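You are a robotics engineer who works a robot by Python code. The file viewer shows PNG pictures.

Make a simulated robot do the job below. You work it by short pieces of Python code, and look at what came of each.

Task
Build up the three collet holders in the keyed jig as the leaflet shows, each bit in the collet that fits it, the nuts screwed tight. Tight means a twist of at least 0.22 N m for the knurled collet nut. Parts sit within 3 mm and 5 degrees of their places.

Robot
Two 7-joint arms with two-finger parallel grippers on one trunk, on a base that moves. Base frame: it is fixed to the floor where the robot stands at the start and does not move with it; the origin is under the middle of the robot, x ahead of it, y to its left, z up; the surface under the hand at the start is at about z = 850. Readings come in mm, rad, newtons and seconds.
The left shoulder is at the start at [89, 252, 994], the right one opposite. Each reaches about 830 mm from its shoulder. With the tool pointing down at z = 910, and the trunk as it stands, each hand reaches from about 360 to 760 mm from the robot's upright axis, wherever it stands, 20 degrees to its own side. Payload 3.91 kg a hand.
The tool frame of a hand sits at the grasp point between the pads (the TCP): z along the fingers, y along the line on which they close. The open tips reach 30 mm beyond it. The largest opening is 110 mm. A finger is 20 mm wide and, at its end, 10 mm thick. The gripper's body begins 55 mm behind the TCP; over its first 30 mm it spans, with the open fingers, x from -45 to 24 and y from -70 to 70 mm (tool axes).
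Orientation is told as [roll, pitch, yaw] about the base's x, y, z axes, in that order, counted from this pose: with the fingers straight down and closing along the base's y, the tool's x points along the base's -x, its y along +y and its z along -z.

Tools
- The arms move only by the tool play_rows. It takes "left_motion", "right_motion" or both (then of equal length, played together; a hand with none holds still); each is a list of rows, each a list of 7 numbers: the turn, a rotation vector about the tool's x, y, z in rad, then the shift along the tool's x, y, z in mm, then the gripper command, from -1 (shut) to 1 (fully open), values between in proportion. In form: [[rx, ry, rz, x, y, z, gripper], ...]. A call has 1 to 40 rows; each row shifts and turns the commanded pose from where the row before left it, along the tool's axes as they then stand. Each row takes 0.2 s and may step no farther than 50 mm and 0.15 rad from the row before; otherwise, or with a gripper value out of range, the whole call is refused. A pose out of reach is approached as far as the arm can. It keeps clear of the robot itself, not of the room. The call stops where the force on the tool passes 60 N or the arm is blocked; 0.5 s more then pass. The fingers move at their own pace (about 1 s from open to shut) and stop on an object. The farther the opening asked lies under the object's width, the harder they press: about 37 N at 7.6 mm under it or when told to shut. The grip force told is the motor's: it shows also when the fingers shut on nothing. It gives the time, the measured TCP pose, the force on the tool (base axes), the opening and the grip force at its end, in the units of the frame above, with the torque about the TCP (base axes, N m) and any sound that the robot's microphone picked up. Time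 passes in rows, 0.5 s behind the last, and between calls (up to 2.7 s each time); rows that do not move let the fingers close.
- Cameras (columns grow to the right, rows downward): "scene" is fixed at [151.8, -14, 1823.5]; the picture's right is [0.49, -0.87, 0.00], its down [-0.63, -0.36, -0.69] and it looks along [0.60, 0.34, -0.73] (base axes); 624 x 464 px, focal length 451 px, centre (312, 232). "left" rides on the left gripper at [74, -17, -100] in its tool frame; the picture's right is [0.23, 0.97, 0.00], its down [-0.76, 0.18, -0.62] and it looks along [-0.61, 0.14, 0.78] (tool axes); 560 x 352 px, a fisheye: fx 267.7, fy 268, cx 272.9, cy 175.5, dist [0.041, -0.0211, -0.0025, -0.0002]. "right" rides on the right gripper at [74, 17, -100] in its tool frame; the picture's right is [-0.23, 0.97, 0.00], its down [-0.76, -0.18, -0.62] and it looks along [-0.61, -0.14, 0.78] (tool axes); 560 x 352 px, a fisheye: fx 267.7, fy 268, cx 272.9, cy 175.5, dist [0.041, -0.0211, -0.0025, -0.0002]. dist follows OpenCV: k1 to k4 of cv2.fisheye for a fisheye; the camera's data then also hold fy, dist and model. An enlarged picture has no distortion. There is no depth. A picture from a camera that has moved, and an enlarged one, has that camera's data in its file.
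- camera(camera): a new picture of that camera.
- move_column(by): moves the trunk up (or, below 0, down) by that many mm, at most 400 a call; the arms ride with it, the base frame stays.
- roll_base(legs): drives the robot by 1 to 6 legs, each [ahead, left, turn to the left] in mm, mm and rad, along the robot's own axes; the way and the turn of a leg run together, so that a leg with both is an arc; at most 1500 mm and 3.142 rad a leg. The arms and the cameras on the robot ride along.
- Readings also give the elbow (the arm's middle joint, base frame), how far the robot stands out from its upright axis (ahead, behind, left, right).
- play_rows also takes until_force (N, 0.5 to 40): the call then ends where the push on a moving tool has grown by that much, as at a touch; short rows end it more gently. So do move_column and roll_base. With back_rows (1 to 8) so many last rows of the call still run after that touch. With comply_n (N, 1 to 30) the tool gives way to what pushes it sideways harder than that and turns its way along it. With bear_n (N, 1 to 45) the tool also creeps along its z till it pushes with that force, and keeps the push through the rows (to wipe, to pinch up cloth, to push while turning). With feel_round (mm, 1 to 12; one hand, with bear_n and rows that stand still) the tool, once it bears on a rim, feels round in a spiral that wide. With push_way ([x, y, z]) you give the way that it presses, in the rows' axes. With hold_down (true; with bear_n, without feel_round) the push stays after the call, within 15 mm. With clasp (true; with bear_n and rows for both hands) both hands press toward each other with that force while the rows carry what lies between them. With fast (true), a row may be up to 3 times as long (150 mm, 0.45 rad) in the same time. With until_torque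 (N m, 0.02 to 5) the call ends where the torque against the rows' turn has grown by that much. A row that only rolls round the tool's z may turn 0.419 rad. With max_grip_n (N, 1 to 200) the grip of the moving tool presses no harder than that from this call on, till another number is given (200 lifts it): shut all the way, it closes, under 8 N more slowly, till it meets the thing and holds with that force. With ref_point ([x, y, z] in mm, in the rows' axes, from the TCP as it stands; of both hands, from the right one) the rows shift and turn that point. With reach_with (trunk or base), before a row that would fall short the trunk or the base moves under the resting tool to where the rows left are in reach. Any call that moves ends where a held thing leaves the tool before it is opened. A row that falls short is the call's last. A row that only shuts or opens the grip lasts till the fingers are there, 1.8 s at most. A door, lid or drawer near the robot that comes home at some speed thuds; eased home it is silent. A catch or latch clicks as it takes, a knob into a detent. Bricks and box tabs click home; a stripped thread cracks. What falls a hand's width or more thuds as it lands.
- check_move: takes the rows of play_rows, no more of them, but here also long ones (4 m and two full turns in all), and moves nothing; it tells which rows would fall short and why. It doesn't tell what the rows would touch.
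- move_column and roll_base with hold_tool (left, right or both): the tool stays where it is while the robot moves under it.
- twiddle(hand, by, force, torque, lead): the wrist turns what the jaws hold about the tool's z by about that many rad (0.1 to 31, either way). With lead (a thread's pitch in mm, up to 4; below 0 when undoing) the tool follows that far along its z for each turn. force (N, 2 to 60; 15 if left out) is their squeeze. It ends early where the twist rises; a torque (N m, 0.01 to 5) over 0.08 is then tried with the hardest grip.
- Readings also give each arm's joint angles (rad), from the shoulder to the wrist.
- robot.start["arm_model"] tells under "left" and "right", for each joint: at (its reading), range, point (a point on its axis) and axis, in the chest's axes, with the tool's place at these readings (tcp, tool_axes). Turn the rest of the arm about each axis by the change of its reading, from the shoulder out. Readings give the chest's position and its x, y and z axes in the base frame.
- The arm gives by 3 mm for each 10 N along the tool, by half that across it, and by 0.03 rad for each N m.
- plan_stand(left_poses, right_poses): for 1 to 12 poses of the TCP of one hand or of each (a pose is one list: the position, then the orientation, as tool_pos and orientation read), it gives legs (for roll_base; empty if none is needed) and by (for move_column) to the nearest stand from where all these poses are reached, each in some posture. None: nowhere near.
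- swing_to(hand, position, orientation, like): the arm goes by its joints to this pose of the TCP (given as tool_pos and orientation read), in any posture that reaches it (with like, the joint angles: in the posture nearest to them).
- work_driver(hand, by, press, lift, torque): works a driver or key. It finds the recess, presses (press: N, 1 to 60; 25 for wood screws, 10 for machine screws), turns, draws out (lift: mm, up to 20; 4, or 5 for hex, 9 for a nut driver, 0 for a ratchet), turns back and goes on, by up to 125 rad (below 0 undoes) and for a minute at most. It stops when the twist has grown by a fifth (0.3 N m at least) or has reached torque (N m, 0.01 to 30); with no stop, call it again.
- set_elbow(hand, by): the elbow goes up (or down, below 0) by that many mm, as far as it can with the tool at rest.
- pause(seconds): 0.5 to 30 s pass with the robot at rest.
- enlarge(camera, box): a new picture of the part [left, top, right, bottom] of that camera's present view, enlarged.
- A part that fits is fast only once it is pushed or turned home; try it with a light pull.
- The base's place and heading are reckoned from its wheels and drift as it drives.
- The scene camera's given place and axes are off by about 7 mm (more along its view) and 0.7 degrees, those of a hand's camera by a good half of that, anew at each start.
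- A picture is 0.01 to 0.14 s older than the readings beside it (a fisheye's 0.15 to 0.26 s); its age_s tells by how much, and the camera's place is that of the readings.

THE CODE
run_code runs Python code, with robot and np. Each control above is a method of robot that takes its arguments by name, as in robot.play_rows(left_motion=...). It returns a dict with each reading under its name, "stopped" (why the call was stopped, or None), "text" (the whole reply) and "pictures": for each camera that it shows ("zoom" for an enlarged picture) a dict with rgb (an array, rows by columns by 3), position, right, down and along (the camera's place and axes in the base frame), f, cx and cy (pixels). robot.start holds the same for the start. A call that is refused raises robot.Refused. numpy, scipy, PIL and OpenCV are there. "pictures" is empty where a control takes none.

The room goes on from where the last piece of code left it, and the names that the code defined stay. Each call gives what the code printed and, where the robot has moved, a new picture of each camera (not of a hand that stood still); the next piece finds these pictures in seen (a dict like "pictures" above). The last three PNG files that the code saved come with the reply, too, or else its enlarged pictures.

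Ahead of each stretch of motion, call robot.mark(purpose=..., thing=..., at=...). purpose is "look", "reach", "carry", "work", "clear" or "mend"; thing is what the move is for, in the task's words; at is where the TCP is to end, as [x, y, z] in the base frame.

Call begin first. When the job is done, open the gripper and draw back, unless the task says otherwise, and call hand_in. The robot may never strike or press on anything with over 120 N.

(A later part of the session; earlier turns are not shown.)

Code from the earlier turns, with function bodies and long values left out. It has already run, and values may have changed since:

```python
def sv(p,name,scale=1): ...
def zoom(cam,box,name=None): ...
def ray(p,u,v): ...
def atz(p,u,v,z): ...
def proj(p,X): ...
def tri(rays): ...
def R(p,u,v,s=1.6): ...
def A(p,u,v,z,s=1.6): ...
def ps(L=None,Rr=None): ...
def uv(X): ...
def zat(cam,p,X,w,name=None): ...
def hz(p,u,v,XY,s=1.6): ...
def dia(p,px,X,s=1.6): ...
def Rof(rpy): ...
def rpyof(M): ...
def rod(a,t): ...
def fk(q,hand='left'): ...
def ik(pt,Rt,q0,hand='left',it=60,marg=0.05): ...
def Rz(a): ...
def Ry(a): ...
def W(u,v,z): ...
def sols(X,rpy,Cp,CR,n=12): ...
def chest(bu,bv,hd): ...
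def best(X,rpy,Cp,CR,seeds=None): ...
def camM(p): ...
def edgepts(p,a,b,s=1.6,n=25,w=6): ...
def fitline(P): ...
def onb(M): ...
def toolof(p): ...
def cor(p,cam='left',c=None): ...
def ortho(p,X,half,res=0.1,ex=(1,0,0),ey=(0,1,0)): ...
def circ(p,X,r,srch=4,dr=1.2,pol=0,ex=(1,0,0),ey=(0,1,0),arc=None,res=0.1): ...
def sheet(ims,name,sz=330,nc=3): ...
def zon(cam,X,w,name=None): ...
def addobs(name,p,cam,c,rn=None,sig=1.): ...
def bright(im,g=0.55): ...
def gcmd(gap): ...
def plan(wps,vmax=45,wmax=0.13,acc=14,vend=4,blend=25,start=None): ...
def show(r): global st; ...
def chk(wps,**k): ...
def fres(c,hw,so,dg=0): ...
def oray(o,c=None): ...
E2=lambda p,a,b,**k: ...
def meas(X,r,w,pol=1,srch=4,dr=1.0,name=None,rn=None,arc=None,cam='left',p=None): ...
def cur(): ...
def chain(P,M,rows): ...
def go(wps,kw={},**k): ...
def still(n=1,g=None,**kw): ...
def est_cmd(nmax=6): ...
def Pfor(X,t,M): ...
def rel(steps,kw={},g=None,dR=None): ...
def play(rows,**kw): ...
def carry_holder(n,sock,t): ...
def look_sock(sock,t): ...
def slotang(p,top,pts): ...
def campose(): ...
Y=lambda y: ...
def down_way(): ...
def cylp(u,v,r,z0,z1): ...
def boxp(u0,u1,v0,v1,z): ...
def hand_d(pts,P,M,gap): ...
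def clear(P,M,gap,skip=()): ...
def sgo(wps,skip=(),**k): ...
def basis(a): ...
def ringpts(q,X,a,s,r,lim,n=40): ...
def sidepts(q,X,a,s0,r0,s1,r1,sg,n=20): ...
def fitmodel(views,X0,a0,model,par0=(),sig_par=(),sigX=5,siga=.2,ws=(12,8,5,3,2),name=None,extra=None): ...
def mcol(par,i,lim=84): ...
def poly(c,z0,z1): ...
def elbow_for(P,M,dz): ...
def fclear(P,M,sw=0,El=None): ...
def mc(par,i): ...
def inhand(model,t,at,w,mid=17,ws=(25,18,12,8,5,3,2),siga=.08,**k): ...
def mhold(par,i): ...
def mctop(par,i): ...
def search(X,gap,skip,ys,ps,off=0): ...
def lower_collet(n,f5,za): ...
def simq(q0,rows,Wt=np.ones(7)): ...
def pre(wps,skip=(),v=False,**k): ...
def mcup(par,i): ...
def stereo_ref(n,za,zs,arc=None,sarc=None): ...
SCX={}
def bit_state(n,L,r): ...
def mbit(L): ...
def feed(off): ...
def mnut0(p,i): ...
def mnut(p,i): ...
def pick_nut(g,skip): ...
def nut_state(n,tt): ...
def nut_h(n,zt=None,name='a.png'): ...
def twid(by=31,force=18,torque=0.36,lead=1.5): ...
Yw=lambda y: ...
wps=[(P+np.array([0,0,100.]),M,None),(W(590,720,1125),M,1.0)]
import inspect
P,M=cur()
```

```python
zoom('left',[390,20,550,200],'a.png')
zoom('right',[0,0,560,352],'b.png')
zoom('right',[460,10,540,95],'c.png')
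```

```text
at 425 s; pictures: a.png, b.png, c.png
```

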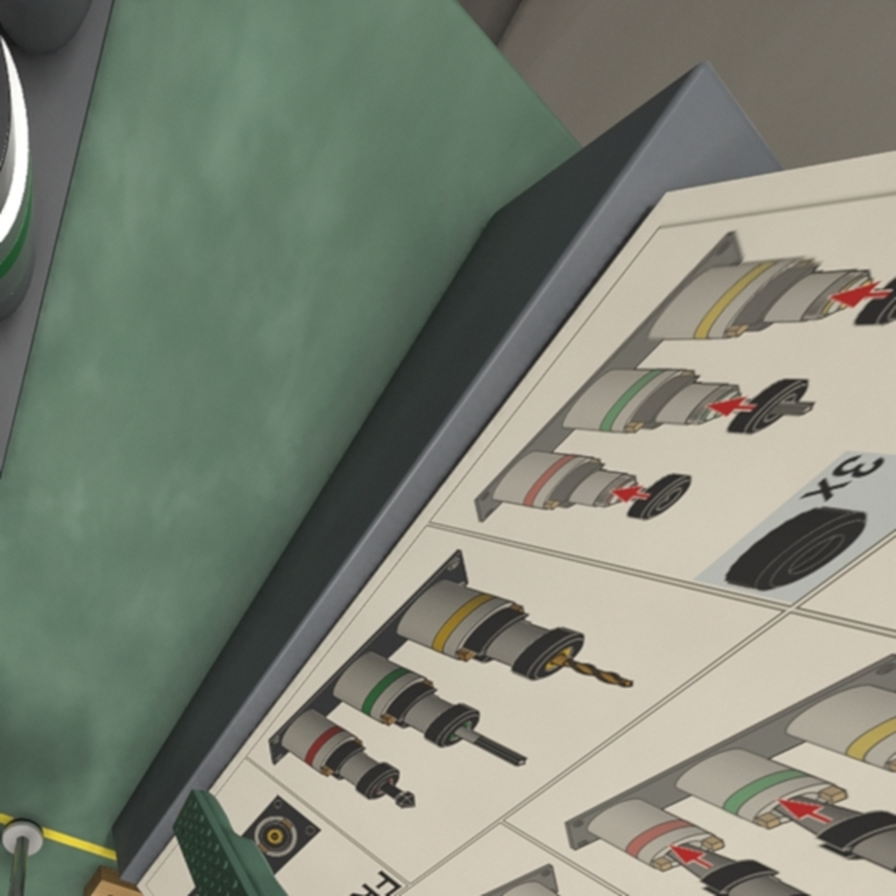

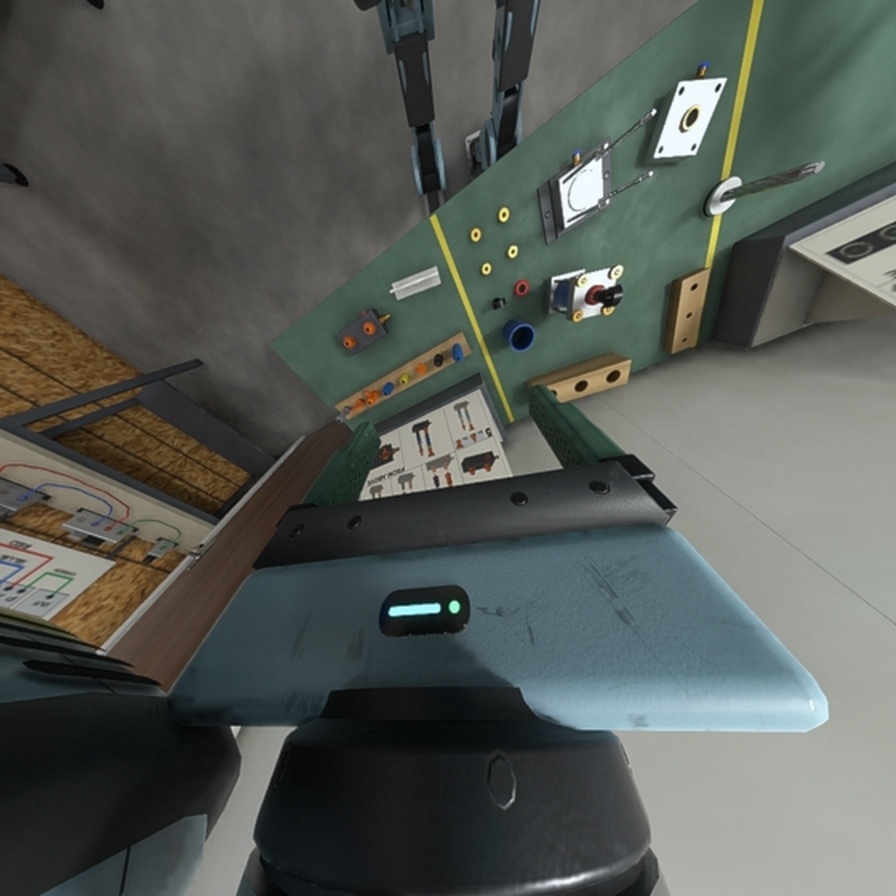

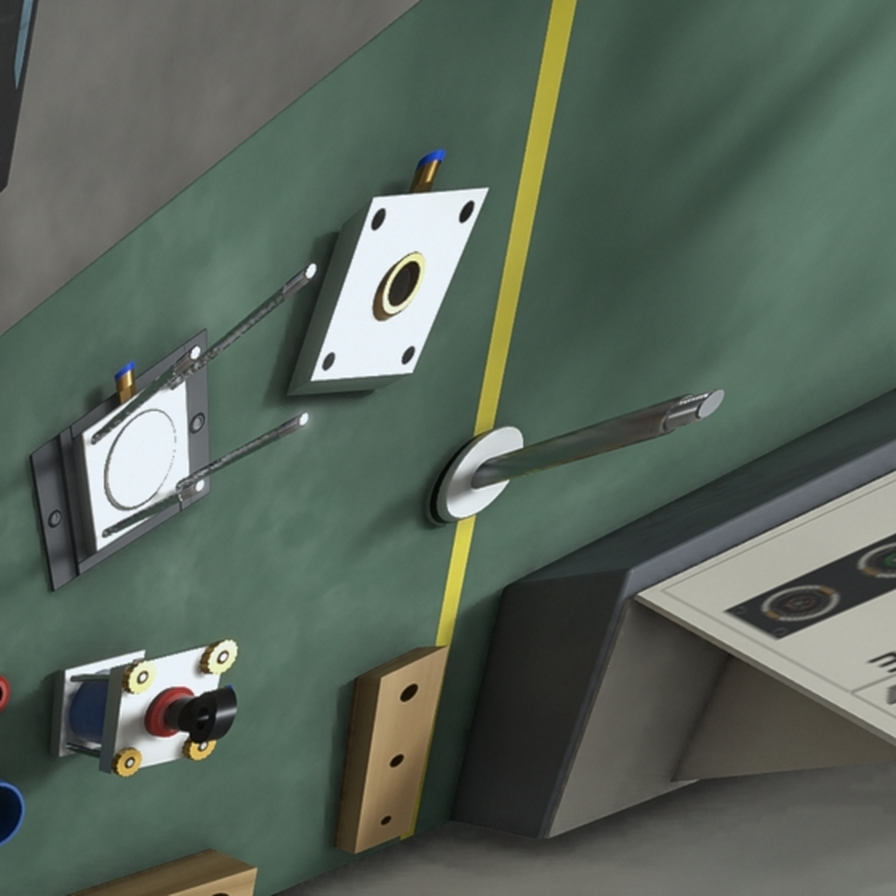

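Request:
hand_in()

```text
Handed in.
```

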